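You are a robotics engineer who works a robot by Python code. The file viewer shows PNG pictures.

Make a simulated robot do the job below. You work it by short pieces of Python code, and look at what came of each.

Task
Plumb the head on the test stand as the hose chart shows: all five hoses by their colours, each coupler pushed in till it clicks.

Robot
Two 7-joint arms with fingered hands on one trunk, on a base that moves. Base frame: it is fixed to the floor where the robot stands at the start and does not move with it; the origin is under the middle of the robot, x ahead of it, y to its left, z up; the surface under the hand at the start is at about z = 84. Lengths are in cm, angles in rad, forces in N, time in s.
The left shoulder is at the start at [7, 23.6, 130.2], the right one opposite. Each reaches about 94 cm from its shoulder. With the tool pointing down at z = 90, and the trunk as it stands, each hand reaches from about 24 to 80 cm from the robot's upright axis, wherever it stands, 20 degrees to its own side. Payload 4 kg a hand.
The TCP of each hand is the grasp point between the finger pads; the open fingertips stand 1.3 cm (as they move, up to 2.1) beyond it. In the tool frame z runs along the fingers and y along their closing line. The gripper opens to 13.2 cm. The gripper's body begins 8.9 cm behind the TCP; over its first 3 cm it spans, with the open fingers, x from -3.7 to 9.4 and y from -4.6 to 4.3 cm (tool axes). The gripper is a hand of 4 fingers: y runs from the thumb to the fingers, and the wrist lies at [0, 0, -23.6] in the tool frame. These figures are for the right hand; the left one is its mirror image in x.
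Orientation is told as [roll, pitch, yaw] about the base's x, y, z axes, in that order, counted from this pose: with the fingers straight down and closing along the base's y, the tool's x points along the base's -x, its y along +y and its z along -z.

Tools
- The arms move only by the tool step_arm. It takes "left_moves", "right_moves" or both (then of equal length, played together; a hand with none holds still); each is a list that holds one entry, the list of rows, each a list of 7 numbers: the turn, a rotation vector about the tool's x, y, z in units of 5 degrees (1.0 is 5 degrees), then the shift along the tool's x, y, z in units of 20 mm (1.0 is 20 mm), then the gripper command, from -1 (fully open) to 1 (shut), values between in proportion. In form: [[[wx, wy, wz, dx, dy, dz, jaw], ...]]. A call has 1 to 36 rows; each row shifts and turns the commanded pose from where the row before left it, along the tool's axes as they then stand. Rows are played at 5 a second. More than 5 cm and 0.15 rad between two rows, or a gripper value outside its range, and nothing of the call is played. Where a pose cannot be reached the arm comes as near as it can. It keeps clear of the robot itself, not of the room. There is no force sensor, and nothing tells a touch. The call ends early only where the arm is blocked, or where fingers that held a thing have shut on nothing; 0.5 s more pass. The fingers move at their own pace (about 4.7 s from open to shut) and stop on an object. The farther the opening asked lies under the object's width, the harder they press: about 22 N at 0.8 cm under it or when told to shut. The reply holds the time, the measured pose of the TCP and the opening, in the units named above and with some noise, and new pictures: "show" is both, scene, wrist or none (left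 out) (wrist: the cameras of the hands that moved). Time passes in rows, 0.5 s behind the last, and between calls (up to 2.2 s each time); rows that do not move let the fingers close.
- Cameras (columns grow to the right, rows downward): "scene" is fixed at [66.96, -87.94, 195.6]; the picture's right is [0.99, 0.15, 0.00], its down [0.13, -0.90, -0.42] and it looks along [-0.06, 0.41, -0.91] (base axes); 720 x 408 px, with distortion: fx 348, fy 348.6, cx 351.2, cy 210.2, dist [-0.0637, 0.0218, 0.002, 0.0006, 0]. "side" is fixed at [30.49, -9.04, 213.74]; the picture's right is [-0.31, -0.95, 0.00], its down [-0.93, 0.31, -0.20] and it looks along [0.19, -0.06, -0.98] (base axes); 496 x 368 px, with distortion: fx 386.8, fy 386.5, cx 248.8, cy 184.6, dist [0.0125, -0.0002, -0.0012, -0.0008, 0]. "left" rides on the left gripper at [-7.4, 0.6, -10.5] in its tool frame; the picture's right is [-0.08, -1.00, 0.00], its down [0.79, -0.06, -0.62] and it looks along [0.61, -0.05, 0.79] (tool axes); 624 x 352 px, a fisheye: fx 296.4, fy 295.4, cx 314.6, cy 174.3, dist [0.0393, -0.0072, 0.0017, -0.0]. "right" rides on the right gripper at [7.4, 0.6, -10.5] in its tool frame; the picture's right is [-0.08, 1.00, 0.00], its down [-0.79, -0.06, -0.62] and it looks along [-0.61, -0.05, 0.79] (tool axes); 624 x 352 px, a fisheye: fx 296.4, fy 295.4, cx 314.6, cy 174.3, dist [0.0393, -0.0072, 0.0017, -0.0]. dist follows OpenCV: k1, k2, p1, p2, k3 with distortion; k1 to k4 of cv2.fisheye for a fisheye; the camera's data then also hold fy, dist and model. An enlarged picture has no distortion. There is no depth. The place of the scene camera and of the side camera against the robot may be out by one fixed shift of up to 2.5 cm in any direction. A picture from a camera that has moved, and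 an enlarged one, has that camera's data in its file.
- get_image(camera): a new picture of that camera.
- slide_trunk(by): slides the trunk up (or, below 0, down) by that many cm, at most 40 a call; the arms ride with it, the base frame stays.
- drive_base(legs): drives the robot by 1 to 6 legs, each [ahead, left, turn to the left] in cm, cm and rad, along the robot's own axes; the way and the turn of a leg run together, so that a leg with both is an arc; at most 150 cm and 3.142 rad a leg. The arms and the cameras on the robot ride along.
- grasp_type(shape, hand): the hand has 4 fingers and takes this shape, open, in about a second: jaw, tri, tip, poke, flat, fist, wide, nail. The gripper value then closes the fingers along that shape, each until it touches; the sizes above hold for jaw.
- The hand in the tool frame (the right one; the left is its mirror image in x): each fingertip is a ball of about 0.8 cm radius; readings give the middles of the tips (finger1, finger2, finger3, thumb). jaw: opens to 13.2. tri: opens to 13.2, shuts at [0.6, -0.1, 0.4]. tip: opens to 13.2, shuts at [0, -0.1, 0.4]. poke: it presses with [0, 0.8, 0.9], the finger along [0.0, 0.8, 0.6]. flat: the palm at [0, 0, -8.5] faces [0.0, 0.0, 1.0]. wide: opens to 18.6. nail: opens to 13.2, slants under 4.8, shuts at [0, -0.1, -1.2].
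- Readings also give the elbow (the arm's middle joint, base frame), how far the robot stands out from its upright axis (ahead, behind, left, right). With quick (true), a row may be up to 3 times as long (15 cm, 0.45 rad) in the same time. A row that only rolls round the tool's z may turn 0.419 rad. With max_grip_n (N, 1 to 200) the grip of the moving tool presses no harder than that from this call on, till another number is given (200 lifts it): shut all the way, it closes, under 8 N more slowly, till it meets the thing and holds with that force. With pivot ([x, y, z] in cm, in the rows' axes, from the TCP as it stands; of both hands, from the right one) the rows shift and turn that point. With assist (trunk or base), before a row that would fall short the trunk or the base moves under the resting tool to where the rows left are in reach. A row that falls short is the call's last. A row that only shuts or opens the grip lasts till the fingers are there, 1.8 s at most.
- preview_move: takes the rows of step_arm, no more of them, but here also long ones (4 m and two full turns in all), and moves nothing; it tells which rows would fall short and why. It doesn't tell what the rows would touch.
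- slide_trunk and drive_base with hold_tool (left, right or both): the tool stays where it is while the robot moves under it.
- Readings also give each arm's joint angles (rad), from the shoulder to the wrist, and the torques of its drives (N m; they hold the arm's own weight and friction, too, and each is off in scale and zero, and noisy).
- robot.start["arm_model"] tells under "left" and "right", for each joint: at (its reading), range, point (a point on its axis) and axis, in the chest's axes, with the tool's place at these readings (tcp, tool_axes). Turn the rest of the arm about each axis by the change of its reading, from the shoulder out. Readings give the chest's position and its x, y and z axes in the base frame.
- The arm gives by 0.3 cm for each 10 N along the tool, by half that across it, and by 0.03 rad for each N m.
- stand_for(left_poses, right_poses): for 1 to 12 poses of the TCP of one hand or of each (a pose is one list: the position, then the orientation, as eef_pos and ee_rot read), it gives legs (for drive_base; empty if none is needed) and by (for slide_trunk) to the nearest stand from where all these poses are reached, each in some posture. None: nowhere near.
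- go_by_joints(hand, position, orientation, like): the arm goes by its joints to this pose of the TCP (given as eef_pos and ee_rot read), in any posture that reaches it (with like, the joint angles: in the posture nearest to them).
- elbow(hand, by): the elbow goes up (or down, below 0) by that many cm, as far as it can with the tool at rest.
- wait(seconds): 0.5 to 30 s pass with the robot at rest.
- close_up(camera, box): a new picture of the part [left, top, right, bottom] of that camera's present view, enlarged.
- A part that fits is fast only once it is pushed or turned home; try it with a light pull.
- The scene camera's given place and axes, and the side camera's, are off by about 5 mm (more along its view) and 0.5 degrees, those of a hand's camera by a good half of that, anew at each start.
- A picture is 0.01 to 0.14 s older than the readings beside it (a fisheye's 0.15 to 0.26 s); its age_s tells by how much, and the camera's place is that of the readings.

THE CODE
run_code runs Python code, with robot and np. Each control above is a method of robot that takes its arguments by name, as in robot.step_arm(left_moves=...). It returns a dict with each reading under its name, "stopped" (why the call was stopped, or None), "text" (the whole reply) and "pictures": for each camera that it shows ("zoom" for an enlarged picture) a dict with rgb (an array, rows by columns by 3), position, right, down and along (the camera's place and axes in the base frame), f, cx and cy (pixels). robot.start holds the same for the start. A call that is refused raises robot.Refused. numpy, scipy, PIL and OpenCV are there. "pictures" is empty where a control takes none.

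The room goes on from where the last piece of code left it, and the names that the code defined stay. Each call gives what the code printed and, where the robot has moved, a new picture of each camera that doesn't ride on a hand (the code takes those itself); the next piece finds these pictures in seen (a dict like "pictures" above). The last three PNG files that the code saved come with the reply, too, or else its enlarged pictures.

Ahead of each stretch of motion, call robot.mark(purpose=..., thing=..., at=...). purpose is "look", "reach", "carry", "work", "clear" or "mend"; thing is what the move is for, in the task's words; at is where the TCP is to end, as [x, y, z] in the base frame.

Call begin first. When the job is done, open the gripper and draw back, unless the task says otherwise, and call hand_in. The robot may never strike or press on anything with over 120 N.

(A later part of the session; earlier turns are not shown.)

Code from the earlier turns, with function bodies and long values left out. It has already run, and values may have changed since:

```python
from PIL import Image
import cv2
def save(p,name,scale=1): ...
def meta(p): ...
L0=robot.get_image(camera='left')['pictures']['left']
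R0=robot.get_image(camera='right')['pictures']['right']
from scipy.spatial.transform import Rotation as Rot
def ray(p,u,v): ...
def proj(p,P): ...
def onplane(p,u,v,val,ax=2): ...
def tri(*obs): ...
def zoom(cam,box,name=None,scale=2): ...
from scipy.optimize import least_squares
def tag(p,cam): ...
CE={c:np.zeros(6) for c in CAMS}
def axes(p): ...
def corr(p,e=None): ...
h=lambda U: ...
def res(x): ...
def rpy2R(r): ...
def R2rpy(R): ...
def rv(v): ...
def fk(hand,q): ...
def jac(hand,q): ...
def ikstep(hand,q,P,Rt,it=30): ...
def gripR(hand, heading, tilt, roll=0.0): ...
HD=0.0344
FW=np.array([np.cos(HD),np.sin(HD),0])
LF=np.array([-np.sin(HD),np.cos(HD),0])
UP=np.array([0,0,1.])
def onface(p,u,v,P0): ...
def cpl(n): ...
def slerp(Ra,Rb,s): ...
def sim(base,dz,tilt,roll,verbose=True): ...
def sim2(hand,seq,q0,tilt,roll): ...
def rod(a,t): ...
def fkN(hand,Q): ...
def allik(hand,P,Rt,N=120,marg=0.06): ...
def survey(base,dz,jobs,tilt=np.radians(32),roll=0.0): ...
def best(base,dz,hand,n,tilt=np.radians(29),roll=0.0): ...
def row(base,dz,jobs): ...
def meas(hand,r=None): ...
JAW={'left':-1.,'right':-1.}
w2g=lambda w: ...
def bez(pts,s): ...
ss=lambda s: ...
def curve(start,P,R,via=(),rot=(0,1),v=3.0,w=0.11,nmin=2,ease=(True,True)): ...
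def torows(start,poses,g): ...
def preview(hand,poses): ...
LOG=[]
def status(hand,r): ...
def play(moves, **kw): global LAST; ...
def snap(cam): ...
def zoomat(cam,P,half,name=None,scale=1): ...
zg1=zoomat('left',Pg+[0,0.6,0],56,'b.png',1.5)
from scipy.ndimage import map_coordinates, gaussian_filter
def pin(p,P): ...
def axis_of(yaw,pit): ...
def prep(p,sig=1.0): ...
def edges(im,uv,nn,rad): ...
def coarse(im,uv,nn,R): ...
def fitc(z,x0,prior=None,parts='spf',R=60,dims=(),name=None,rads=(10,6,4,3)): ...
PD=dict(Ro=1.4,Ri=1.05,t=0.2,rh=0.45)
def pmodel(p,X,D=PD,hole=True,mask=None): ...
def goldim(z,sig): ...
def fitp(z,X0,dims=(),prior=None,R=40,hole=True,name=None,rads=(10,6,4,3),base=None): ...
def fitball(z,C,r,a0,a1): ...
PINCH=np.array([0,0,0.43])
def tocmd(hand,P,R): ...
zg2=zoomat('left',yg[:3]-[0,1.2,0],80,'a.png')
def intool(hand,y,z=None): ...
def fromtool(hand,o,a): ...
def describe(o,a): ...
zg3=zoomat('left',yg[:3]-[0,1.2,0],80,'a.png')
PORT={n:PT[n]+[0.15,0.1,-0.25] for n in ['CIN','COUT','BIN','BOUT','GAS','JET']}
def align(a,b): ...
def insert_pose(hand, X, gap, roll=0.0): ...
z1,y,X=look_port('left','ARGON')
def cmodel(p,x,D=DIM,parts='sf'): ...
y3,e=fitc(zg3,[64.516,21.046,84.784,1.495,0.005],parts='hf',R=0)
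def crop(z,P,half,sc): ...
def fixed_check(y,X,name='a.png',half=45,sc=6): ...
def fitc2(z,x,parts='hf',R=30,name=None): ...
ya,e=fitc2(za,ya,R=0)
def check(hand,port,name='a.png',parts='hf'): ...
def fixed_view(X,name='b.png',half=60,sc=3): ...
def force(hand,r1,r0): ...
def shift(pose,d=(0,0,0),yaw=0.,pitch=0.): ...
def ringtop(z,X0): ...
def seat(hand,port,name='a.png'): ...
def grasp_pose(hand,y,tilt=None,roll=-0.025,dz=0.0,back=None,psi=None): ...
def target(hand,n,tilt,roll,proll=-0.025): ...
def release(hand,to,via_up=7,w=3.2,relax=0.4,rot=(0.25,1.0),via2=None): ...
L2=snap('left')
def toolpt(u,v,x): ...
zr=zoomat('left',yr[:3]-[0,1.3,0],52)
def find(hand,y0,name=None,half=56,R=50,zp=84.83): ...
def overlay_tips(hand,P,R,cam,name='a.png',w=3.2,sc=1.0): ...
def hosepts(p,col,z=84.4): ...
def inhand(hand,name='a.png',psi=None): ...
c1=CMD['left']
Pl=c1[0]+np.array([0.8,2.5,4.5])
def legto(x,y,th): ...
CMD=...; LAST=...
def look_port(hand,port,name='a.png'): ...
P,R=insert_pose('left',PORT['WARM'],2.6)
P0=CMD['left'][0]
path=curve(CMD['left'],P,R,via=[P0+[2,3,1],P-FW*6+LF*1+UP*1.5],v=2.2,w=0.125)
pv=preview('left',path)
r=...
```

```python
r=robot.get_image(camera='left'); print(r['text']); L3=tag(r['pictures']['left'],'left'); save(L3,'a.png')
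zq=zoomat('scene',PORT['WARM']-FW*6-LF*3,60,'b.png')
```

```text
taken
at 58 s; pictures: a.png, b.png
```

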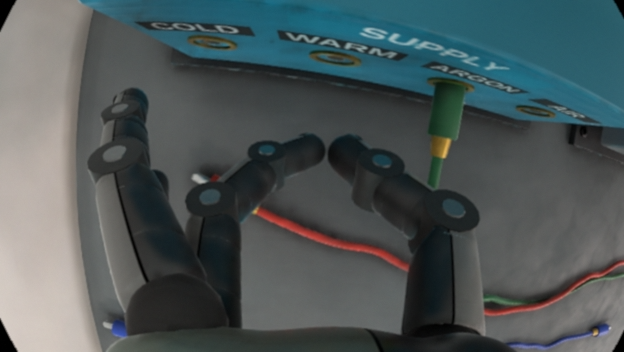

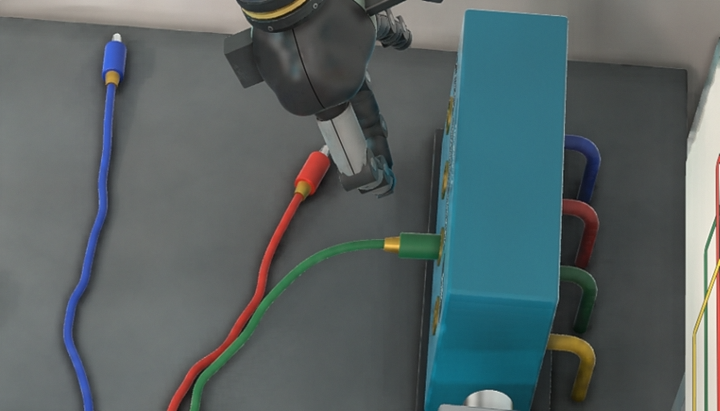

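```python
T_=onplane(corr(L3),192,177,84.75); F_=onplane(corr(L3),258,212,84.75); print(T_,F_,onplane(corr(zq),326,148,85.2),onplane(corr(zq),299,197,85.2))
hd=np.arctan2(*(T_-F_)[1::-1]); yr=np.r_[(T_+F_)/2+1.2*axis_of(hd,0),hd,0]; print(yr)
TILT=np.radians(31)
Pg,Rg=grasp_pose('left',yr,psi=0.12,roll=0.0,dz=0.0,back=1.85); print(Pg)
robot.mark(purpose="mend",thing="red hose's coupler",at=Pg.tolist())
path=curve(CMD['left'],Pg+UP*2.4,Rg,via=[Pg+UP*6],v=1.6,w=0.125,rot=(0,0.85))
pv=preview('left',path); print(pv.split('\n')[0],len(path))
if pv.startswith('every'):
    r=play({'left':(path,w2g(2.4))}); print(r['left_fingertips'])
    if r['stopped'] is None: yr=find('left',yr,half=64); describe(*intool('left',yr))
```

```text
[63.497 28.263 84.75 ] [61.907 23.221 84.75 ] [63.229 27.857 85.2  ] [61.823 22.923 85.2  ]
[63.063 26.886 84.75   1.265  0.   ]
[62.347 24.926 85.119]
every row is in reach 15
left t 61.6 stop None pos [62.36 24.69 87.65] err [ 0.013 -0.236  0.131] rerr [ 0.    -0.003  0.   ] w 2.31
   tips [-0.06, 1.95, 0.53] [0.01, -2.2, 0.51] q [ 1.494  0.422 -1.972  1.038 -1.306 -0.372 -1.276] elbow [35.13, 18.31, 126.4] tau [21.76, -0.42, 2.85, -2.58, -0.53, -0.77, -0.36] chest z 130.11
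["left joints allow a turn about the tool's z of: [1.92, -4.538]"]
[[-2.25, 10.17, -1.18], [-0.06, 1.95, 0.53], [2.33, 10.28, -1.21], [0.01, -2.2, 0.51]]
  find [63.178 26.877 84.504  1.279  0.005] 0.13 [63.177 26.878 84.522  1.28   0.007] 0.07
  pinch from front 2.09 off-axis [-1.431  0.171 -2.378] tilt 30.5 yaw -6.1
at 62 s; pictures: scene, side, a.png
```

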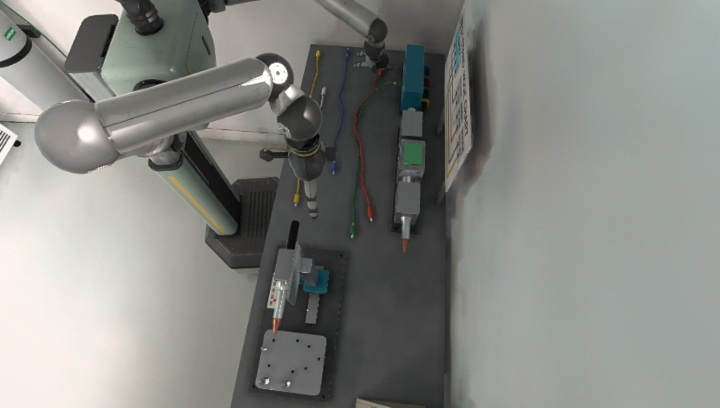

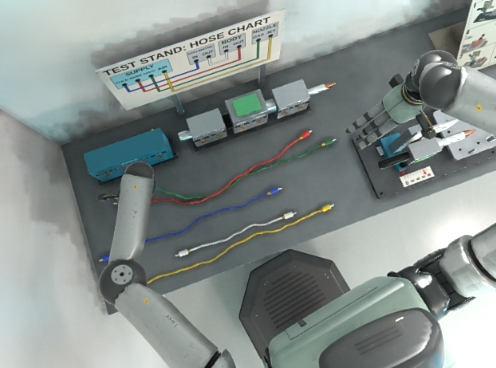

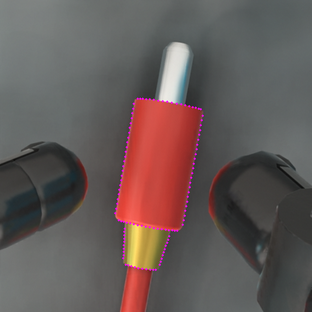

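```python
FREE=LAST
Pg,Rg=grasp_pose('left',yr,psi=0.12,roll=0.0,dz=-0.05,back=1.85); Pc,Rc=tocmd('left',Pg,Rg)
r=play({'left':(curve(CMD['left'],Pc,Rc,via=[Pc+UP*1.6],v=1.0),None)}); print(r['left_fingertips'],force('left',r,FREE)[0])
y=find('left',yr,half=70); describe(*intool('left',y))
P_,R_=meas('left'); zq=zoomat('scene',P_,60); save(crop(zq,P_,70,4)[0],'b.png')
```

```text
left t 63.2 stop None pos [62.53 25.05 85.46] err [ 0.052 -0.094  0.764] rerr [ 0.009 -0.01  -0.001] w 2.46
   tips [-0.06, 1.95, 0.53] [0.08, -2.13, 0.31] q [ 1.447  0.382 -1.984  0.942 -1.262 -0.365 -1.3  ] elbow [35.52, 17.03, 124.85] tau [14.85, 0.36, 1.04, -0.71, -0.09, 0.83, -0.29] chest z 130.17
["left joints allow a turn about the tool's z of: [1.92, -6.283]"]
[[-2.25, 10.17, -1.18], [-0.06, 1.95, 0.53], [2.33, 10.28, -1.21], [0.08, -2.13, 0.31]] [ -0.361  -0.021 -12.371]
  find [63.294 26.932 84.7    1.277  0.003] 0.10 [63.294 26.933 84.707  1.277  0.006] 0.07
  pinch from front 1.80 off-axis [-0.228  0.207 -0.327] tilt 31.0 yaw -7.0
at 63 s; pictures: scene, side, a.png, b.png
```

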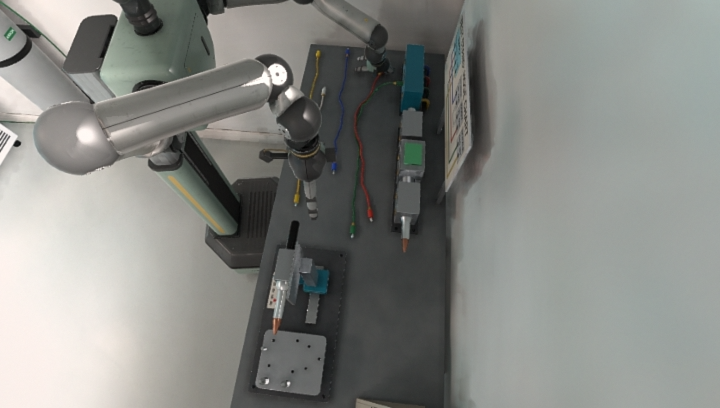

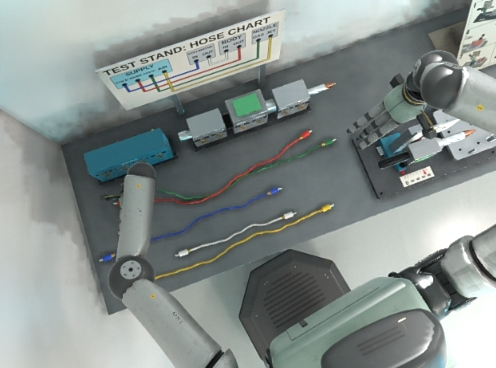

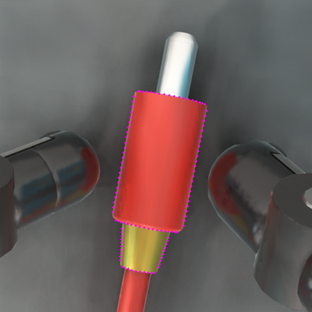

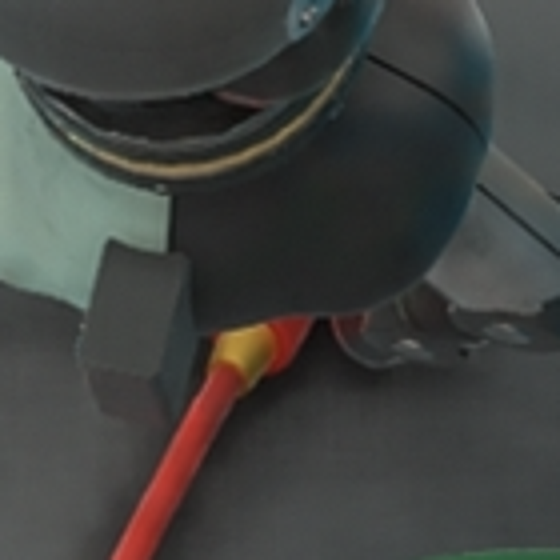

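```python
def ballpts(p,C,r,a0,a1):
    d=C-p['position']; L=np.linalg.norm(d); d=d/L; u=p['right']-(p['right']@d)*d; u/=np.linalg.norm(u); v=np.cross(d,u)
    t=np.radians(np.linspace(a0,a1,24))[:,None]
    uv=proj(p,C-d*r*r/L+r*np.sqrt(1-(r/L)**2)*(np.cos(t)*u+np.sin(t)*v)); tt=np.gradient(uv,axis=0); tt/=np.linalg.norm(tt,axis=1)[:,None]
    return uv,np.c_[-tt[:,1],tt[:,0]]
def calib(hand,obs):
    x=np.r_[CE[hand][:3],0.8,0.95]; ims=[prep(o[0],0.7) for o in obs]
    def mod(x,o):
        p,(P,R),t,k,a0,a1=o; return ballpts(corr(p,np.r_[x[:3],CE[hand][3:]]),P+R@np.array(t),x[3+k],a0,a1)
    for rad in (6,4,2.5,2):
        E=[]
        for o,im in zip(obs,ims):
            uv,nn=mod(x,o); E.append((edges(im,uv,nn,rad)[0],nn))
        s=least_squares(lambda x:np.concatenate([((mod(x,o)[0]-e)*nn).sum(1) for o,(e,nn) in zip(obs,E)]),x,loss='soft_l1',f_scale=.5); x=s.x
    print(hand,'old',CE[hand][:3],'new',x,'res',np.abs(s.fun).reshape(len(obs),-1).mean(1)); return x
S0=robot.start; t0=meas('left',S0); r2=[r for c,r in LOG if r['time']==32.8][0]
xl=calib('left',[(L0,t0,[-2.3,7.4,.5],0,-110,40),(L0,t0,[0,7.4,.5],0,-90,30),(L0,t0,[0,-7.6,.4],1,150,280),
  (L2,L2['tool'],r2['left_fingertips'][0],0,-100,20),(L2,L2['tool'],r2['left_fingertips'][1],0,-90,60),(L2,L2['tool'],r2['left_fingertips'][3],1,140,270)])
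R1=snap('right'); t1=meas('right'); ft=LAST['right_fingertips']; t0r=meas('right',S0)
xr=calib('right',[(R0,t0r,[2.3,7.4,.5],0,140,290),(R0,t0r,[0,7.4,.5],0,150,270),(R0,t0r,[0,-7.6,.4],1,-100,30),
  (R1,t1,[0,7.4,.5],0,140,280),(R1,t1,[0,-7.6,.4],1,-100,30),(R1,t1,ft[0],0,160,280)])
```

```text
left old [-0.297  0.112 -0.219] new [-0.101  0.137 -0.409  0.773  0.91 ] res [1.327 1.442 1.73  0.752 1.059 1.019]
right old [-0.087  0.017  0.487] new [-0.365  0.14   0.273  0.787  0.908] res [0.296 0.28  0.525 0.559 0.687 1.099]
at 63 s; pictures: none, as the robot has not moved
```

```python
CE['right'][:3]=xr[:3]
c1=(CMD['left'][0]+UP*0.2,CMD['left'][1])
r=play({'left':([c1,c1],[JAW['left'],1.0])},max_grip_n=10); print(r['left_fingertips'],force('left',r,FREE)[0]); y=inhand('left',psi=0.12)
```

```text
left t 64.8 stop None pos [62.78 25.06 85.46] err [ 0.302 -0.084  0.564] rerr [ 0.008 -0.014  0.001] w 1.28
   tips [0.06, 1.08, 0.4] [0.06, -1.63, 0.25] q [ 1.45   0.384 -1.983  0.948 -1.26  -0.367 -1.297] elbow [35.51, 17.19, 124.82] tau [15.53, 0.33, 0.89, -1.67, -1.29, 0.62, -0.44] chest z 130.17
["left joints allow a turn about the tool's z of: [1.92, -6.283]"]
[[-2.36, 9.44, -0.59], [0.06, 1.08, 0.4], [2.25, 9.55, -0.57], [0.06, -1.63, 0.25]] [-3.978 -0.091 -7.877]
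  pinch from front 1.65 off-axis [-0.27   0.264 -0.386] tilt 31.1 yaw -6.3
  fit 0.07
at 65 s; pictures: scene, side, a.png
```

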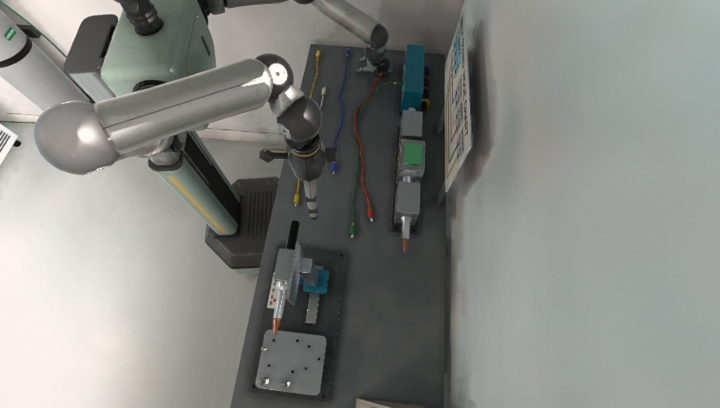

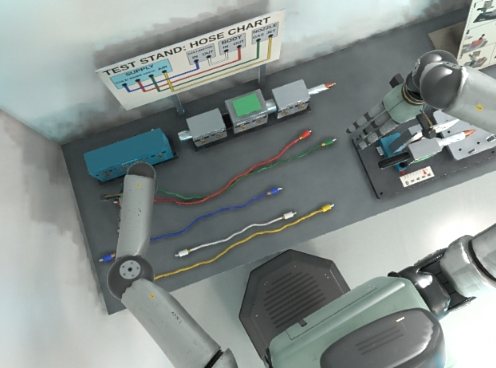

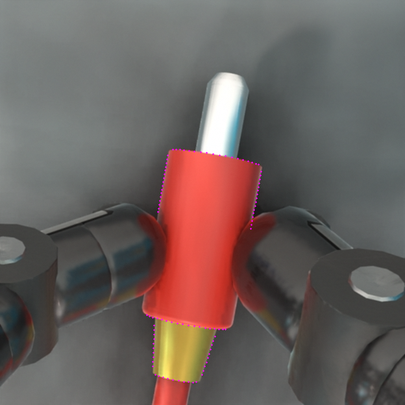

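```python
PORT['WARM']=np.array([72.02,20.35,90.35])
P,R=insert_pose('left',PORT['WARM'],2.3); P,R=shift((P,R),(0,0,0),-0.03); P0=CMD['left'][0]
robot.mark(purpose="carry",thing="red hose's coupler to WARM",at=(P+FW*2.3).tolist())
path=curve(CMD['left'],P,R,via=[P0+UP*5,P-FW*3+UP*0.3],rot=(0.1,0.95),v=1.2,w=0.12); print(len(path))
r=play({'left':(path,None)}); FREE=r; print(r['left_fingertips'])
if r['stopped'] is None: y,X=look_port('left','WARM'); fixed_check(y,X,'b.png',sc=4)
```

```text
17
left t 68.5 stop stopped in row 17 (left hand): the held thing left the tool; the commanded pose is now the measured one pos [67.89 20.29 91.22] err [ 0.047 -0.165  0.033] rerr [ 0.003  0.003 -0.003] w 0.0
   tips [-0.03, 0.6, 0.6] [-0.04, -1.05, 0.37] q [ 1.684  0.74  -2.162  1.435 -0.628 -0.175 -2.527] elbow [27.98, 27.16, 131.64] tau [19.6, -0.97, 5.33, -2.19, 0.66, -0.7, -0.28] chest z 130.11
["left joints allow a turn about the tool's z of: [0.698, -6.283]", 'stopped in row 17 (left hand): the held thing left the tool; the commanded pose is now the measured one']
[[-2.25, 9.81, -0.72], [-0.03, 0.6, 0.6], [2.3, 10.11, -1.11], [-0.04, -1.05, 0.37]]
at 69 s; pictures: scene, side
```

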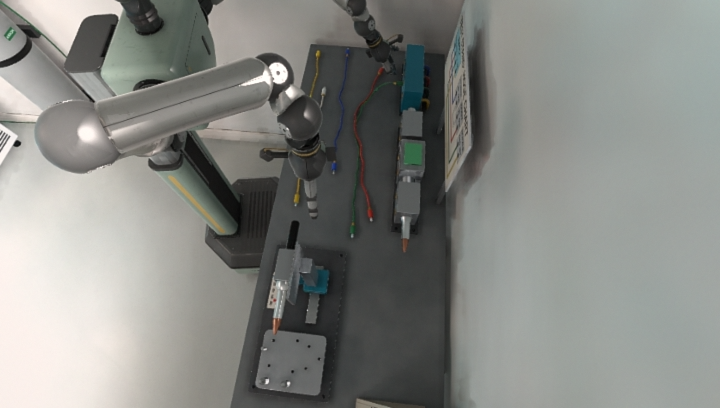

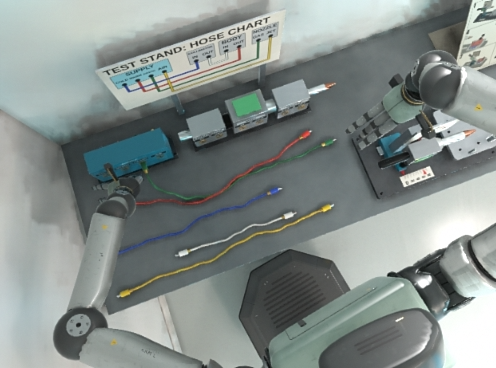

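```python
CMD['left']=meas('left'); P_,R_=meas('left')
zt=zoomat('left',P_+R_@[0,-.1,0.3],52); save(zt['rgb'][120:480],'a.png',1.5)
zq=zoomat('scene',P_,60); im,u0,v0=crop(zq,P_+[-2,0,0],80,4); save(im,'b.png'); print(u0,v0)
```

```text
250 126
at 69 s; pictures: a.png, b.png
```

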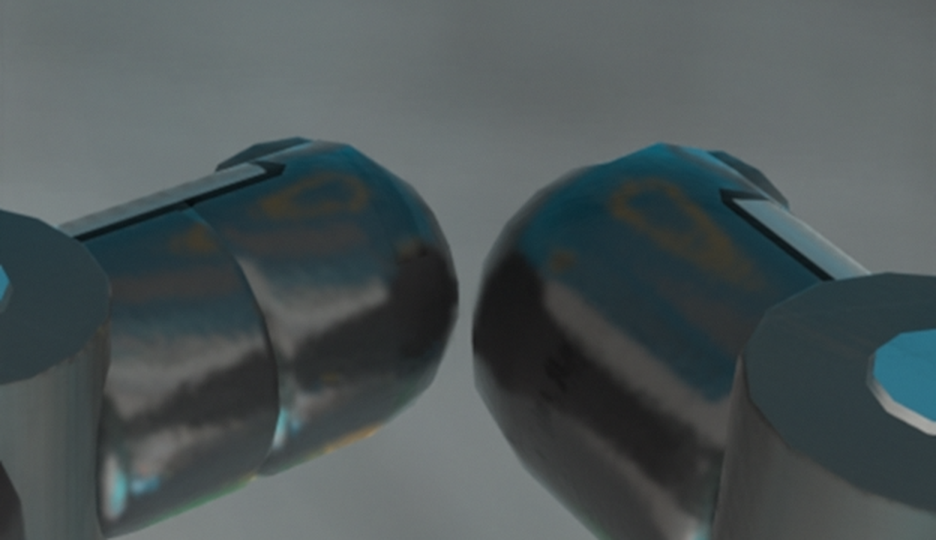

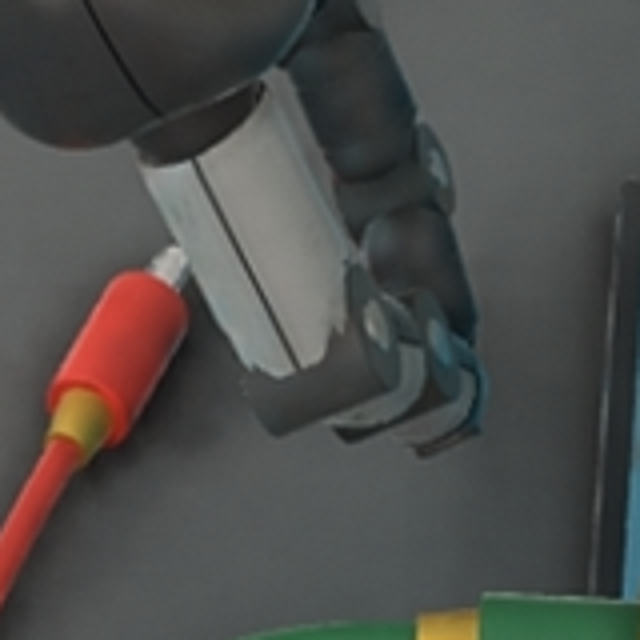

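```python
MOUNT={}
for hd_,p in (('left',L0),('right',R0)):
    P,R=meas(hd_,robot.start); MOUNT[hd_]=(R.T@(p['position']-P),R.T@axes(p)); print(MOUNT[hd_][0])
def toolfromcam(z):
    o,A=MOUNT[z['cam']]; R=axes(z)@A.T; return z['position']-R@o,R
for n,z in (('zg1',zg1),('zg2',zg2),('zg3',zg3),('z1',z1),('zt',zt),('zr',zr)):
    P,R=toolfromcam(z); print(n,z['f'],P-z['tool'][0],Rot.from_matrix(R@z['tool'][1].T).as_rotvec())
def intool(hand,y,z=None):
    P,R=toolfromcam(z if z is not None else ZL[hand]); return R.T@(y[:3]-P),R.T@axis_of(y[3],y[4])
y_,e=fitc2(zg2,[64.28,21.084,84.812,1.519,0.007],parts='sf',R=0); describe(*intool('left',y_,zg2))
y_,e=fitc2(zg3,y3,R=0); describe(*intool('left',y_,zg3))
y_,e=fitc2(z1,ya,R=0); describe(*intool('left',y_,z1))
ZL={}; _zoomat=zoomat
def zoomat(cam,P,half,name=None,scale=1):
    z=_zoomat(cam,P,half,name,scale); ZL[cam]=z; return z
# shape of the green arch
a=zoomat('side',[60,5,87],55); b=zoomat('scene',[60,5,87],75)
def mask(p,col):
    a=p['rgb'].astype(int); r_,g_,b_=a[...,0],a[...,1],a[...,2]
    return {'g':(g_>r_+30)&(g_>b_+12),'r':(r_>g_+60)&(r_>b_+60),'b':(b_>r_+50)&(b_>g_+45),'y':(r_>b_+70)&(g_>b_+55)}[col]
from scipy.ndimage import distance_transform_edt as edt
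Da,Db=edt(mask(a,'g')),edt(mask(b,'g')); qa,qb=corr(a),corr(b)
for yy in (13.5,12,10,8,6,4,2,0,-3,-6):
    G=np.array([[x,yy,z] for x in np.arange(52,68,.1) for z in np.arange(83,92,.1)])
    sc=np.minimum(map_coordinates(Da,pin(qa,G).T[::-1],order=1),9)*np.minimum(map_coordinates(Db,pin(qb,G).T[::-1],order=1),9); print(G[sc.argmax()],end='')
save(a['rgb'][:8,:8],'a.png')
```

```text
[ -7.31    0.543 -10.537]
[  7.401   0.603 -10.633]
zg1 1580.0 [ 0.004  0.063 -0.009] [0.002 0.002 0.003]
zg2 1076.0 [0.017 0.152 0.182] [ 0.002 -0.001  0.001]
zg3 1076.9 [0.036 0.162 0.294] [-0.001 -0.001  0.001]
z1 980.1 [0.106 0.104 0.18 ] [-0.002 -0.002  0.003]
zt 1722.2 [-0.026  0.118  0.119] [-0.001 -0.001  0.002]
zr 1528.1 [-0.253  0.086  0.024] [0.001 0.001 0.002]
  pinch from front 1.90 off-axis [-0.293  0.021 -0.448] tilt 33.2 yaw -0.3
  pinch from front 1.80 off-axis [-0.302  0.15  -0.454] tilt 33.2 yaw -1.7
  pinch from front 1.81 off-axis [-0.334  0.161 -0.52 ] tilt 32.4 yaw -1.1
[65.5 13.5 90.4][62.6 12.  89.5][60.8 10.  88.5][59.9  8.  87.9][58.3  6.  86.8][57.   4.  86.1][56.9  2.  85.9][56.4  0.  85.4][56.  -3.  85.5][52. -6. 83.]
at 69 s; pictures: a.png
```

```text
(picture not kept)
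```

```python
for hd_,sx in (('left',-1),('right',1)): MOUNT[hd_]=(np.array([7.4*sx,0.6,-10.5]),MOUNT[hd_][1])
def describe(o,a):
    d=PINCH-o; s=-d@a; e=d+s*a; n=np.cross(a,[0,1,0]); n/=np.linalg.norm(n); n*=-np.sign(n[2])
    print('  pinch from front %.2f above axis %.2f aside %.2f tilt %.1f yaw %.1f'%(s,e@n,e[1],np.degrees(np.arcsin(a[2])),np.degrees(np.arcsin(a[1]))))
y_,e=fitc2(zg3,y3,R=0); describe(*intool('left',y_,zg3))
q=corr(zq); off=np.array([0.2,0.35,-0.45])
T_=onplane(q,250+177/4,126+251/4,85.2)+off; F_=onplane(q,250+68/4,126+447/4,85.2)+off
hd=np.arctan2(*(T_-F_)[1::-1]); yr=np.r_[(T_+F_)/2+1.2*axis_of(hd,0),hd,0]; print(yr)
TILT=np.radians(34)
Pg,Rg=grasp_pose('left',yr,psi=0.03,roll=0.0,dz=0.0,back=1.9)
robot.mark(purpose="mend",thing="red hose's coupler",at=Pg.tolist())
path=curve(CMD['left'],Pg+UP*2.4,Rg,via=[Pg+UP*6],v=1.6,w=0.125,rot=(0,0.85))
pv=preview('left',path); print(pv.split('\n')[0],len(path))
if pv.startswith('every'):
    r=play({'left':(path,w2g(2.6))},max_grip_n=200); FREE=r
    if r['stopped'] is None:
        y=find('left',yr,half=64); describe(*intool('left',y))
        if np.linalg.norm(y[:3]-yr[:3])<0.8:
            yr=y; yr[2]=84.7
            Pg,Rg=grasp_pose('left',yr,psi=0.03,roll=0.0,dz=0.0,back=2.0); Pc,Rc=tocmd('left',Pg,Rg)
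            r=play({'left':(curve(CMD['left'],Pc,Rc,via=[Pc+UP*1.6],v=1.0),None)}); print(force('left',r,FREE)[0])
            y=find('left',yr,half=70); describe(*intool('left',y)); Zpre=ZL['left']
```

```text
pinch from front 1.89 above axis 0.53 aside 0.09 tilt 33.2 yaw -1.7
[62.913 27.014 84.75   1.29   0.   ]
every row is in reach 14
left t 71.7 stop None pos [62.29 24.91 87.55] err [ 0.078 -0.075  0.044] rerr [0.002 0.004 0.002] w 2.6
   tips [0.01, 2.08, 0.52] [-0.09, -2.26, 0.45] q [ 1.484  0.44  -1.965  1.094 -1.302 -0.456 -1.295] elbow [34.52, 18.6, 126.1] tau [21.61, -0.43, 3.1, -2.34, -0.51, -0.79, -0.35] chest z 130.11
["left joints allow a turn about the tool's z of: [1.92, -4.538]"]
  find [63.    26.924 84.459  1.279  0.011] 0.09 [63.    26.925 84.469  1.279  0.013] 0.07
  pinch from front 1.71 above axis 2.79 aside 0.21 tilt 33.4 yaw -2.5
left t 73.2 stop None pos [62.17 25.01 85.48] err [0.002 0.126 0.493] rerr [ 0.002 -0.01  -0.001] w 2.65
   tips [0.01, 2.08, 0.52] [-0.05, -2.23, 0.28] q [ 1.447  0.44  -1.977  1.08  -1.241 -0.475 -1.312] elbow [34.47, 18.73, 124.84] tau [15.97, -1.17, 1.83, -0.71, -0.06, 0.59, -0.44] chest z 130.12
["left joints allow a turn about the tool's z of: [1.92, -6.283]"]
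[-0.166 -1.08  -9.253]
  find [62.955 26.823 84.639  1.276  0.01 ] 0.11 [62.954 26.824 84.654  1.276  0.012] 0.07
  pinch from front 1.81 above axis 0.49 aside 0.16 tilt 33.6 yaw -1.9
at 73 s; pictures: scene, side, a.png
```

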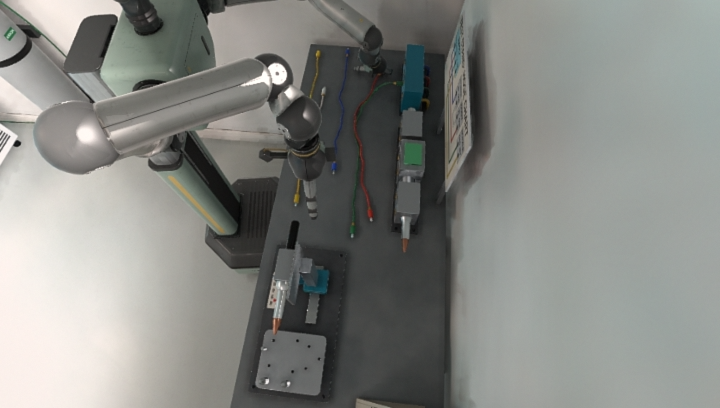

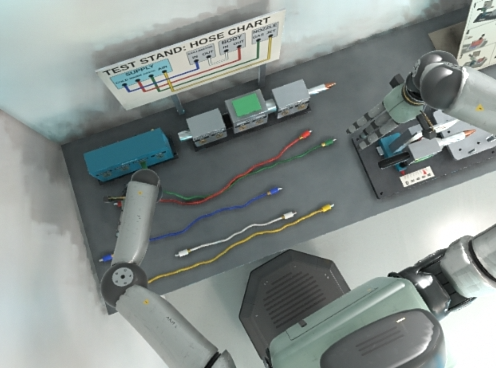

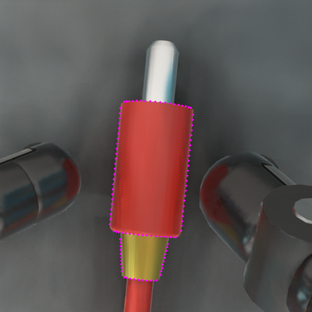

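```python
c1=CMD['left']
r=play({'left':([c1],[w2g(0.7)])}); print(r['left_fingertips'],force('left',r,FREE)[0]); y=inhand('left',psi=0.04); Zheld=ZL['left']
```

```text
left t 74.9 stop None pos [62.35 24.81 85.52] err [ 0.182 -0.074  0.533] rerr [ 0.002 -0.009 -0.001] w 1.22
   tips [0.02, 0.96, 0.43] [-0.02, -1.68, 0.21] q [ 1.449  0.438 -1.976  1.08  -1.241 -0.473 -1.314] elbow [34.48, 19.15, 124.63] tau [15.73, 0.39, 1.32, -1.45, -0.75, 0.43, -0.38] chest z 130.13
["left joints allow a turn about the tool's z of: [1.92, -6.283]"]
[[-2.23, 9.42, -0.47], [0.02, 0.96, 0.43], [2.35, 9.69, -0.79], [-0.02, -1.68, 0.21]] [-1.932  0.468 -8.447]
  pinch from front 1.81 above axis 0.48 aside 0.21 tilt 33.7 yaw -2.2
  fit 0.07
at 75 s; pictures: scene, side, a.png
```

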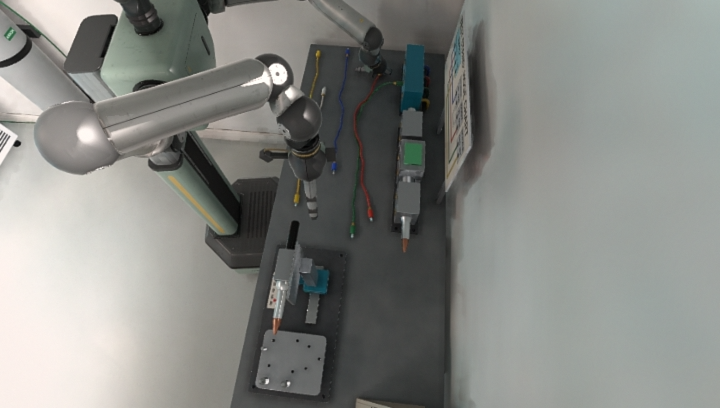

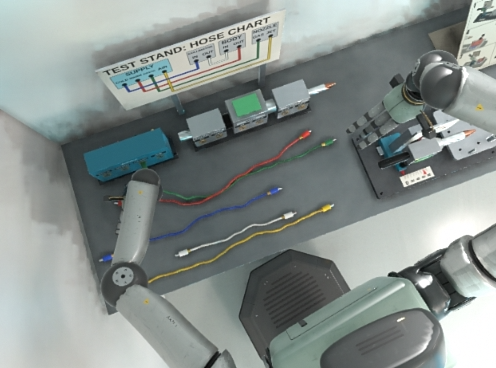

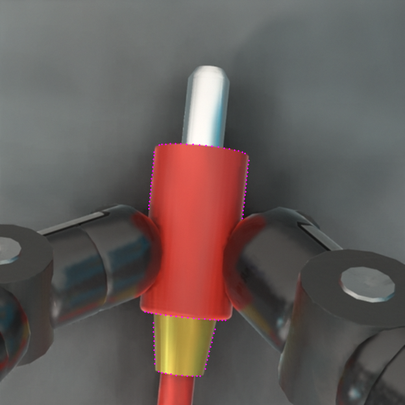

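```python
ROLL=0.33
P,R=insert_pose('left',PORT['WARM'],2.3,ROLL); P0=CMD['left'][0]
robot.mark(purpose="carry",thing="red hose's coupler to WARM",at=(P+FW*2.3).tolist())
path=curve(CMD['left'],P,R,via=[P0+UP*5,P-FW*2.5+UP*0.3+LF*1.5],rot=(0.1,0.95),v=1.2,w=0.12); print(len(path))
pv=preview('left',path+[shift((P,R),(3.4,0,0),0.1)]); print(pv.split('\n')[0])
if pv.startswith('every'):
    r=play({'left':([CMD['left']]+path[:9],1.0)})
    if r['stopped'] is None: y=inhand('left'); Zmid=ZL['left']
```

```text
17
every row is in reach
left t 77.5 stop None pos [64.04 22.92 90.32] err [-0.061  0.016  0.116] rerr [-0.005 -0.002 -0.004] w 1.15
   tips [-0.04, 0.91, 0.44] [-0.02, -1.68, 0.21] q [ 1.63   0.557 -2.131  1.431 -1.07  -0.546 -1.791] elbow [32.46, 22.39, 130.26] tau [20.55, -1.04, 4.35, -2.43, -0.37, -0.9, -0.28] chest z 130.1
["left joints allow a turn about the tool's z of: [1.396, -6.283]"]
  pinch from front 1.83 above axis 0.54 aside 0.21 tilt 32.6 yaw -2.2
  fit 0.10
at 78 s; pictures: scene, side, a.png
```

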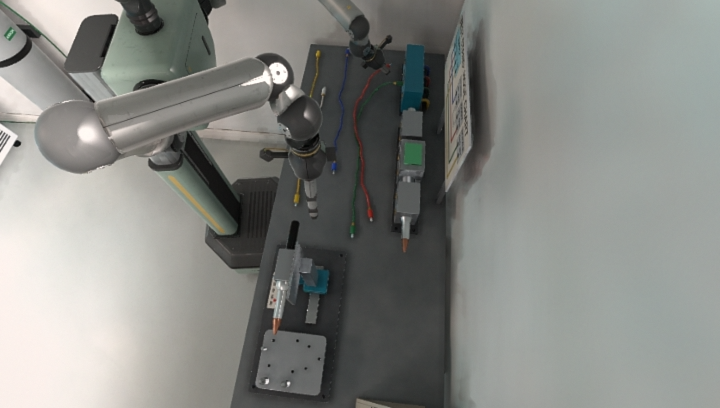

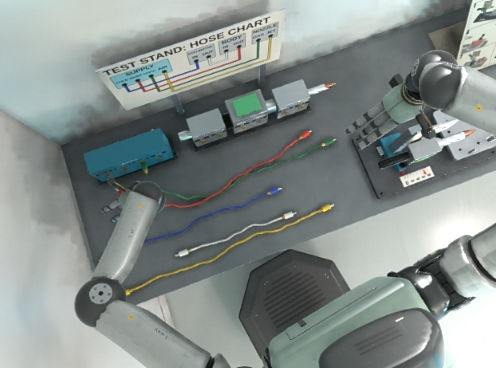

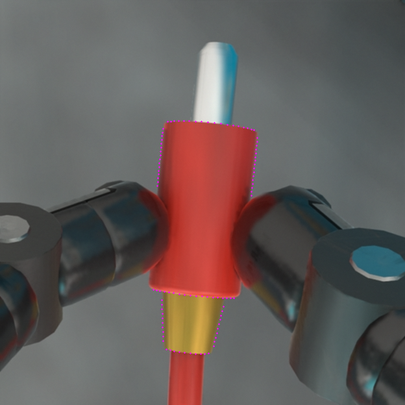

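```python
def look_port(hand,port,name='a.png'):
    z=zoomat(hand,PORT[port],56); y=inhand(hand,name); zc=ZL[hand]; PICS.append((port,z,zc))
    X,e=fitp(z,PORT[port],R=70,hole=False); o=z['rgb'].copy()
    for u,v in pmodel(corr(z),X,PD,False)[0]: cv2.circle(o,(int(round(u)),int(round(v))),1,(255,0,0),-1)
    a=np.array(Image.open(name)); save(np.hstack([a,np.array(Image.fromarray(o).resize(a.shape[1::-1],Image.LANCZOS))]),name,0.8)
    a=axis_of(y[3],y[4]); B=np.stack([FW,LF,UP])
    print('  port',X,'moved',X-PORT[port],'fit %.2f'%e,'tip-port',B@(y[:3]+1.4*a-X),'yaw %.1f pitch %.1f'%(np.degrees(y[3]-HD),np.degrees(y[4])),'cam d',z['position']-zc['position'])
    return y,X
PICS=[]
r=play({'left':(path[9:],None)}); FREE=r
if r['stopped'] is None: y,X=look_port('left','WARM'); fixed_check(y,X,'b.png',sc=4)
```

```text
left t 79.5 stop stopped in row 8 (left hand): the held thing left the tool; the commanded pose is now the measured one pos [67.51 20.29 91.23] err [-0.167  0.167  0.02 ] rerr [-0.002  0.002  0.004] w 0.01
   tips [0.0, 0.54, 0.54] [-0.02, -1.04, 0.34] q [ 1.709  0.627 -2.227  1.515 -0.747 -0.487 -2.519] elbow [30.86, 24.53, 132.09] tau [19.97, -1.49, 4.73, -2.94, 0.27, -0.85, -0.27] chest z 129.88
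["left joints allow a turn about the tool's z of: [0.698, -6.283]", 'stopped in row 8 (left hand): the held thing left the tool; the commanded pose is now the measured one']
at 79 s; pictures: scene, side
```

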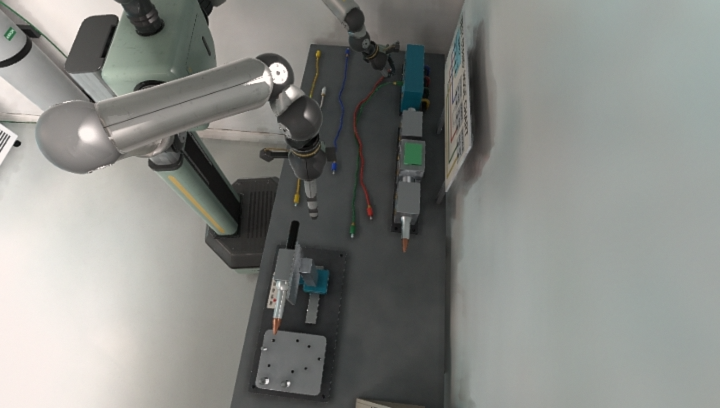

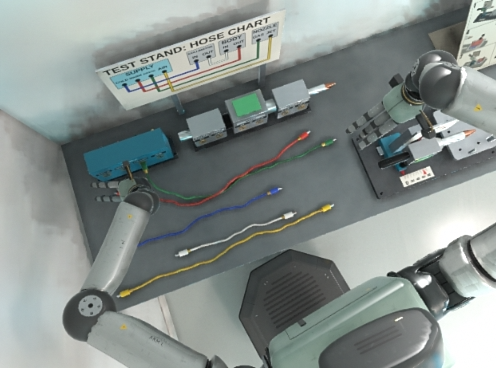

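```python
CMD['left']=meas('left'); print(LAST['left_fingertips'])
L4=snap('left'); save(L4,'a.png')
zq=zoomat('scene',PORT['WARM']-FW*8-LF*5,60,'b.png')
for c,r in LOG: print(r['time'],r['left_width'],r['left_fingertips'][0][1],end=' | ')
```

```text
[[-2.31, 10.23, -1.15], [0.0, 0.54, 0.54], [2.34, 10.19, -1.17], [-0.02, -1.04, 0.34]]
12.7 3.64 9.73 | 14.5 2.84 10.16 | 16.4 0.97 9.32 | 20.5 0.96 7.75 | 22.8 0.94 7.76 | 24.1 0.98 7.76 | 25.1 0.97 7.76 | 25.9 0.99 7.76 | 26.9 0.91 7.76 | 32.8 3.34 10.21 | 36.8 5.6 10.21 | 41.2 0.01 9.9 | 43.5 2.43 10.08 | 45.2 1.07 9.1 | 47.1 1.08 7.74 | 48.7 1.08 7.74 | 55.8 1.07 7.74 | 61.6 2.31 10.17 | 63.2 2.46 10.17 | 64.8 1.28 9.44 | 68.5 0.0 9.81 | 71.7 2.6 10.21 | 73.2 2.65 10.21 | 74.9 1.22 9.42 | 77.5 1.15 7.79 | 79.5 0.01 10.23 |
at 79 s; pictures: a.png, b.png
```

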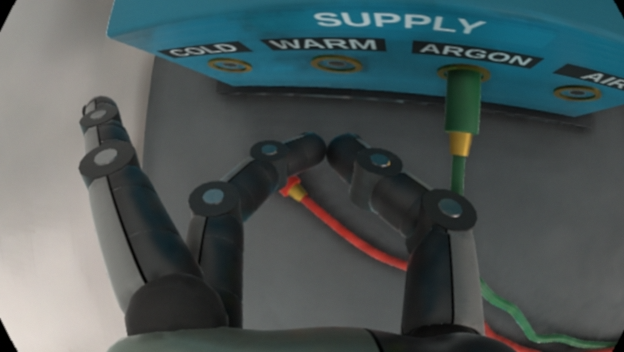

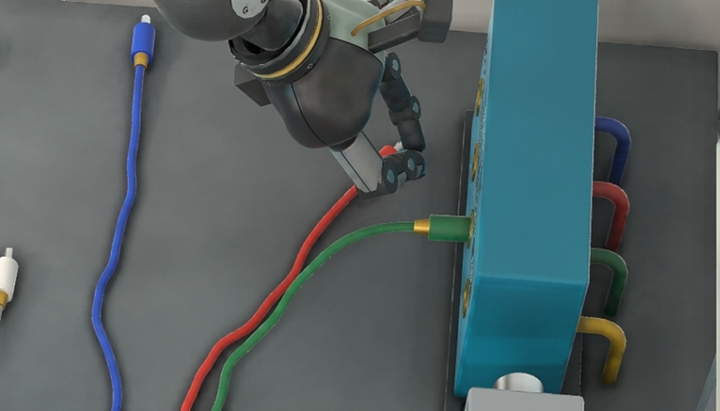

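```python
robot.mark(purpose="reach",thing="red hose's other coupler",at=[66,-41,84])
r=robot.grasp_type(shape='nail',hand='right'); LAST=r; print(r['right_fingertips']); CMD['right']=meas('right')
r=play({'right':([CMD['right']]*3,w2g(2.6))}); print(r['right_fingertips'])
P_,R_=meas('right')
zt=zoomat('right',P_+R_@[0,-.1,-1.5],105); save(zt['rgb'][150:500],'a.png',1.5)
za=zoomat('scene',P_+UP*3,60); zb=zoomat('side',P_+UP*3,45); save(np.hstack([crop(za,P_+UP*3,130,2)[0],crop(zb,P_+UP*3,130,2)[0]]),'b.png',0.9)
```

```text
[[2.3, 10.26, -1.16], [0.0, 7.35, 0.53], [-2.26, 10.21, -1.12], [-0.04, -7.7, 0.41]]
right t 84.2 stop None pos [ 52.22 -51.48 123.23] err [-0.21 -0.05  0.07] rerr [-0.002 -0.     0.   ] w 2.69
   tips [0.02, 2.17, -1.11] [0.02, -2.3, -1.37] q [-0.138  2.424  0.363  1.995 -1.255  0.806  0.785] elbow [25.18, -65.82, 156.28] tau [11.54, 7.83, 6.46, -4.55, 0.0, 0.07, -0.07] chest z 129.88
["right joints allow a turn about the tool's z of: [2.269, -3.84]"]
[[2.25, 10.11, -1.11], [0.02, 2.17, -1.11], [-2.35, 10.12, -1.09], [0.02, -2.3, -1.37]]
at 85 s; pictures: scene, side, a.png, b.png
```

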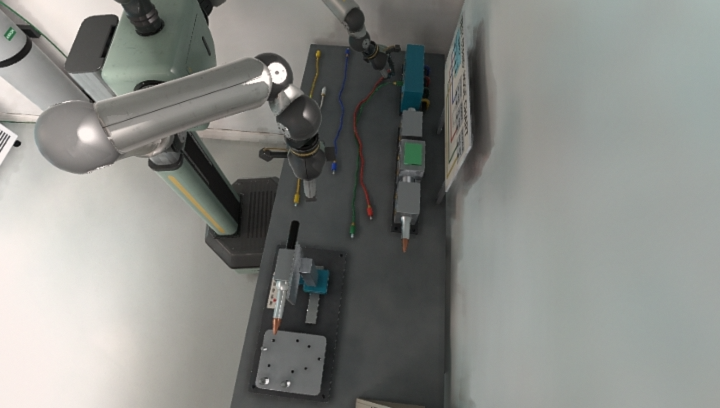

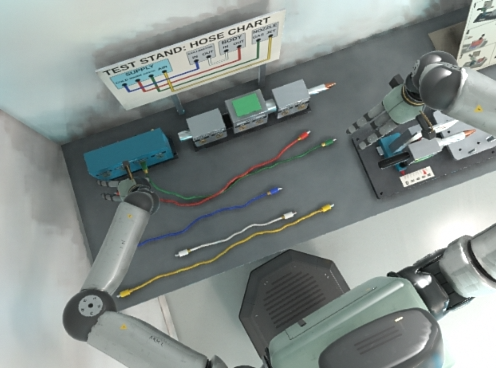

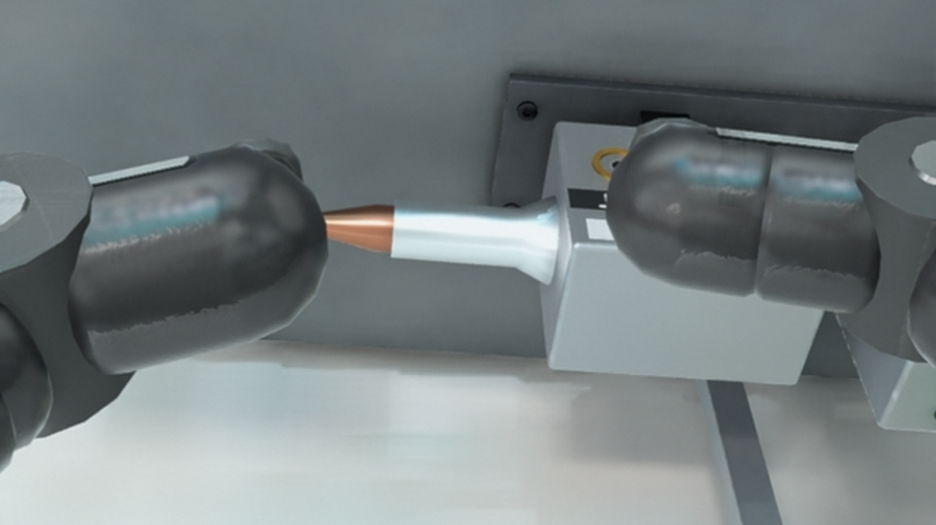

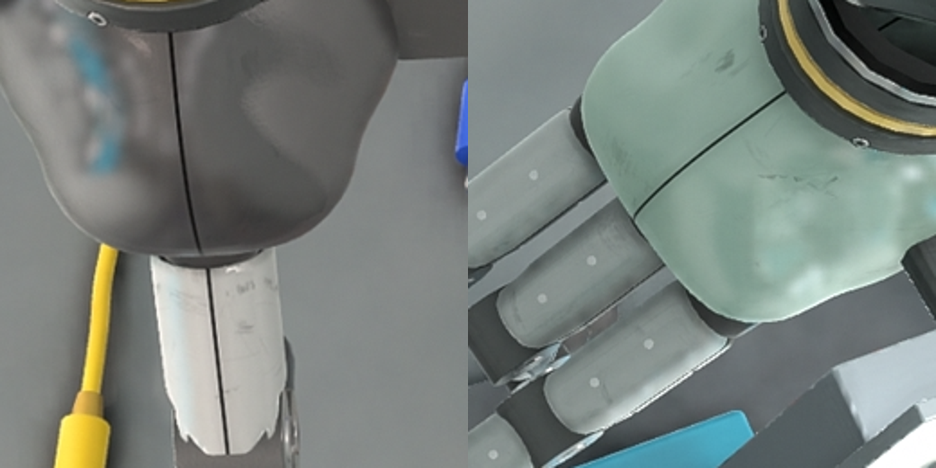

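```python
F_=onplane(corr(L4),303,198,84.7); T_=onplane(corr(zq),401,144,85.2)+off; print(F_,T_,np.linalg.norm(T_-F_))
hd=np.arctan2(*(T_-F_)[1::-1]); yr=np.r_[F_+3.8*axis_of(hd,0),hd,0]; print(yr)
PINCH=np.array([0,0,-1.24]); TILT=np.radians(15)
Pg,Rg=grasp_pose('left',yr,psi=0.0,roll=0.05,dz=0.27,back=2.0); print(Pg)
Pw=Pg+np.array([-2.5,1.0,8.0]); print('open thumb',Pw+Rg@[0,-8.5,0.4],Pw+Rg@[-1,-8.5,-4])
robot.mark(purpose="mend",thing="red hose's coupler",at=Pg.tolist())
path=curve(CMD['left'],Pw,Rg,v=2,w=0.125)
pv=preview('left',path+[(Pg,Rg)]); print(pv.split('\n')[0],len(path))
P_,R_=meas('right'); R2=snap('right'); save(R2,'a.png')
if pv.startswith('every') and (Pw+Rg@[-1,-8.5,0.4])[0]<71:
    r=play({'left':(path,w2g(6))})
    r=robot.grasp_type(shape='nail',hand='left'); LAST=r; JAW['left']=-1.; status('left',r)
    yr=find('left',yr,'b.png',half=60)
```

```text
[64.176 22.842 84.7  ] [66.785 27.274 84.75 ] 5.142842557117658
[66.104 26.117 84.7    1.039  0.   ]
[65.097 24.761 83.78 ]
open thumb [69.948 21.552 90.969] [70.055 21.289 95.472]
every row is in reach 12
left t 87.8 stop None pos [62.71 25.82 91.77] err [ 0.113  0.059 -0.01 ] rerr [-0.004  0.    -0.002] w 6.02
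   tips [0.01, 3.89, 0.5] [0.01, -4.03, 0.47] q [ 1.607  0.557 -1.944  1.047 -1.265 -0.063 -1.794] elbow [32.63, 22.09, 129.98] tau [22.11, -0.1, 3.53, -2.43, -0.26, -0.62, -0.35] chest z 129.87
["left joints allow a turn about the tool's z of: [1.396, -4.887]"]
left t 88.7 stop None pos [62.69 25.84 91.78] err [0.093 0.079 0.   ] rerr [-0.003 -0.    -0.004] w 13.2
   tips [0.02, 7.36, 0.6] [0.02, -7.26, 0.52] q [ 1.609  0.557 -1.944  1.047 -1.265 -0.063 -1.794] elbow [32.63, 22.09, 129.98] tau [21.8, -0.81, 3.33, -2.49, -0.23, -0.55, -0.32] chest z 129.88
  find [66.329 26.03  84.451  1.017 -0.016] 0.17 [66.328 26.03  84.451  1.017 -0.018] 0.14
at 89 s; pictures: scene, side, a.png, b.png
```

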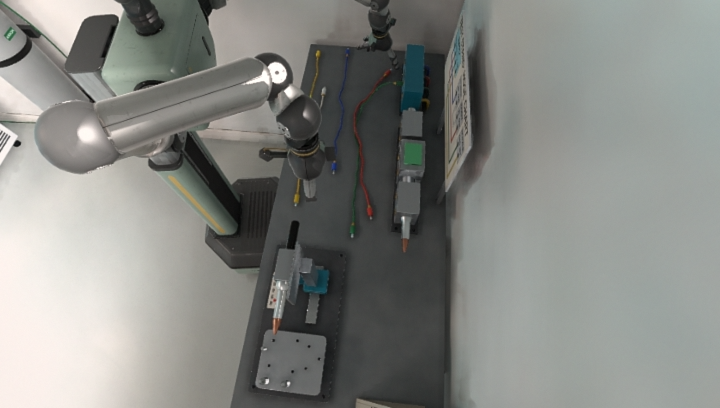

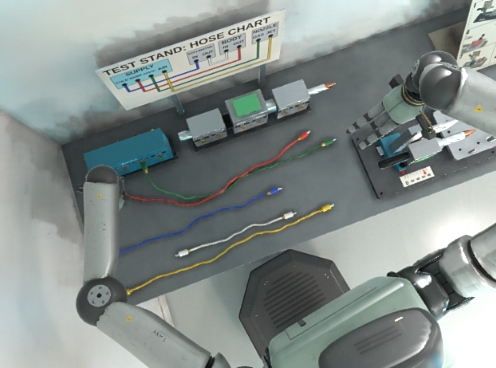

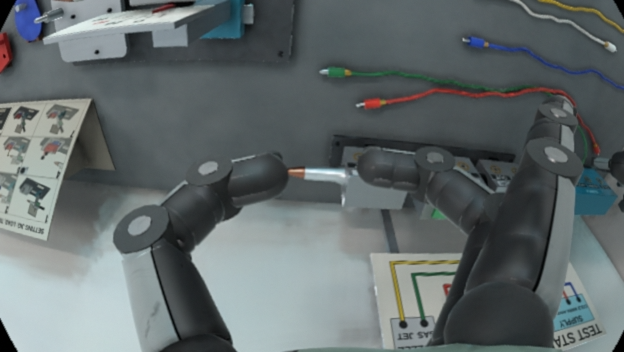

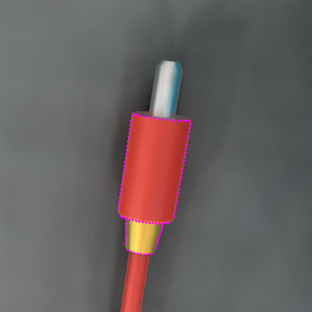

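```python
P_,R_=toolfromcam(R2); q=corr(R2)
for n,(u,v) in dict(k2=(139,224),k2out=(113,240),k1=(208,168),fk1=(435,157)).items():
    o,d=ray(q,u,v); o=R_.T@(o-P_); d=R_.T@d; print(n,o+d*(1.0-o[0])/d[0])
    if n=='k2out': K=o+d*(1.0-o[0])/d[0]
yr[2]=84.7
Pg,Rg=grasp_pose('left',yr,psi=0.0,roll=0.05,dz=0.0,back=2.0); kx=(Pg+Rg@[-1,K[1],K[2]])[0]; print(Pg,'knuckle x',kx)
if kx<71.55:
    Pc,Rc=tocmd('left',Pg,Rg); FREE=LAST
    path=curve(CMD['left'],Pc,Rc,via=[CMD['left'][0]+[0,0,-3],Pc+UP*3.5],v=0.43); print(len(path))
    r=play({'left':(path,w2g(2.4))}); print(r['left_fingertips'],force('left',r,FREE)[0])
    y=find('left',yr,half=75); describe(*intool('left',y)); Zpre=ZL['left']
```

```text
k2 [ 1.    -6.042 -4.621]
k2out [ 1.    -6.79  -5.346]
k1 [ 1.    -4.314 -1.752]
fk1 [ 1.     4.124 -1.923]
[65.292 24.697 83.545] knuckle x 71.06893350490282
24
left t 93.8 stop None pos [65.15 24.49 83.72] err [-0.049 -0.128  0.175] rerr [-0.005 -0.009 -0.001] w 2.49
   tips [0.0, 2.0, -1.13] [-0.07, -2.17, -1.27] q [ 1.447  0.386 -1.99   0.744 -1.115 -0.01  -1.885] elbow [35.49, 17.07, 124.43] tau [19.72, 0.46, 0.5, -3.01, -0.43, -0.35, -0.34] chest z 129.88
["left joints allow a turn about the tool's z of: [1.396, -6.283]"]
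[[-2.31, 10.14, -1.14], [0.0, 2.0, -1.13], [2.28, 10.15, -1.07], [-0.07, -2.17, -1.27]] [-0.233  1.721 -5.069]
  find [66.332 26.029 84.672  1.02   0.   ] 0.13 [66.31  25.98  84.478  1.019 -0.017] 0.18
  pinch from front 2.16 above axis 0.61 aside 0.02 tilt 16.0 yaw -0.1
at 94 s; pictures: scene, side, a.png
```

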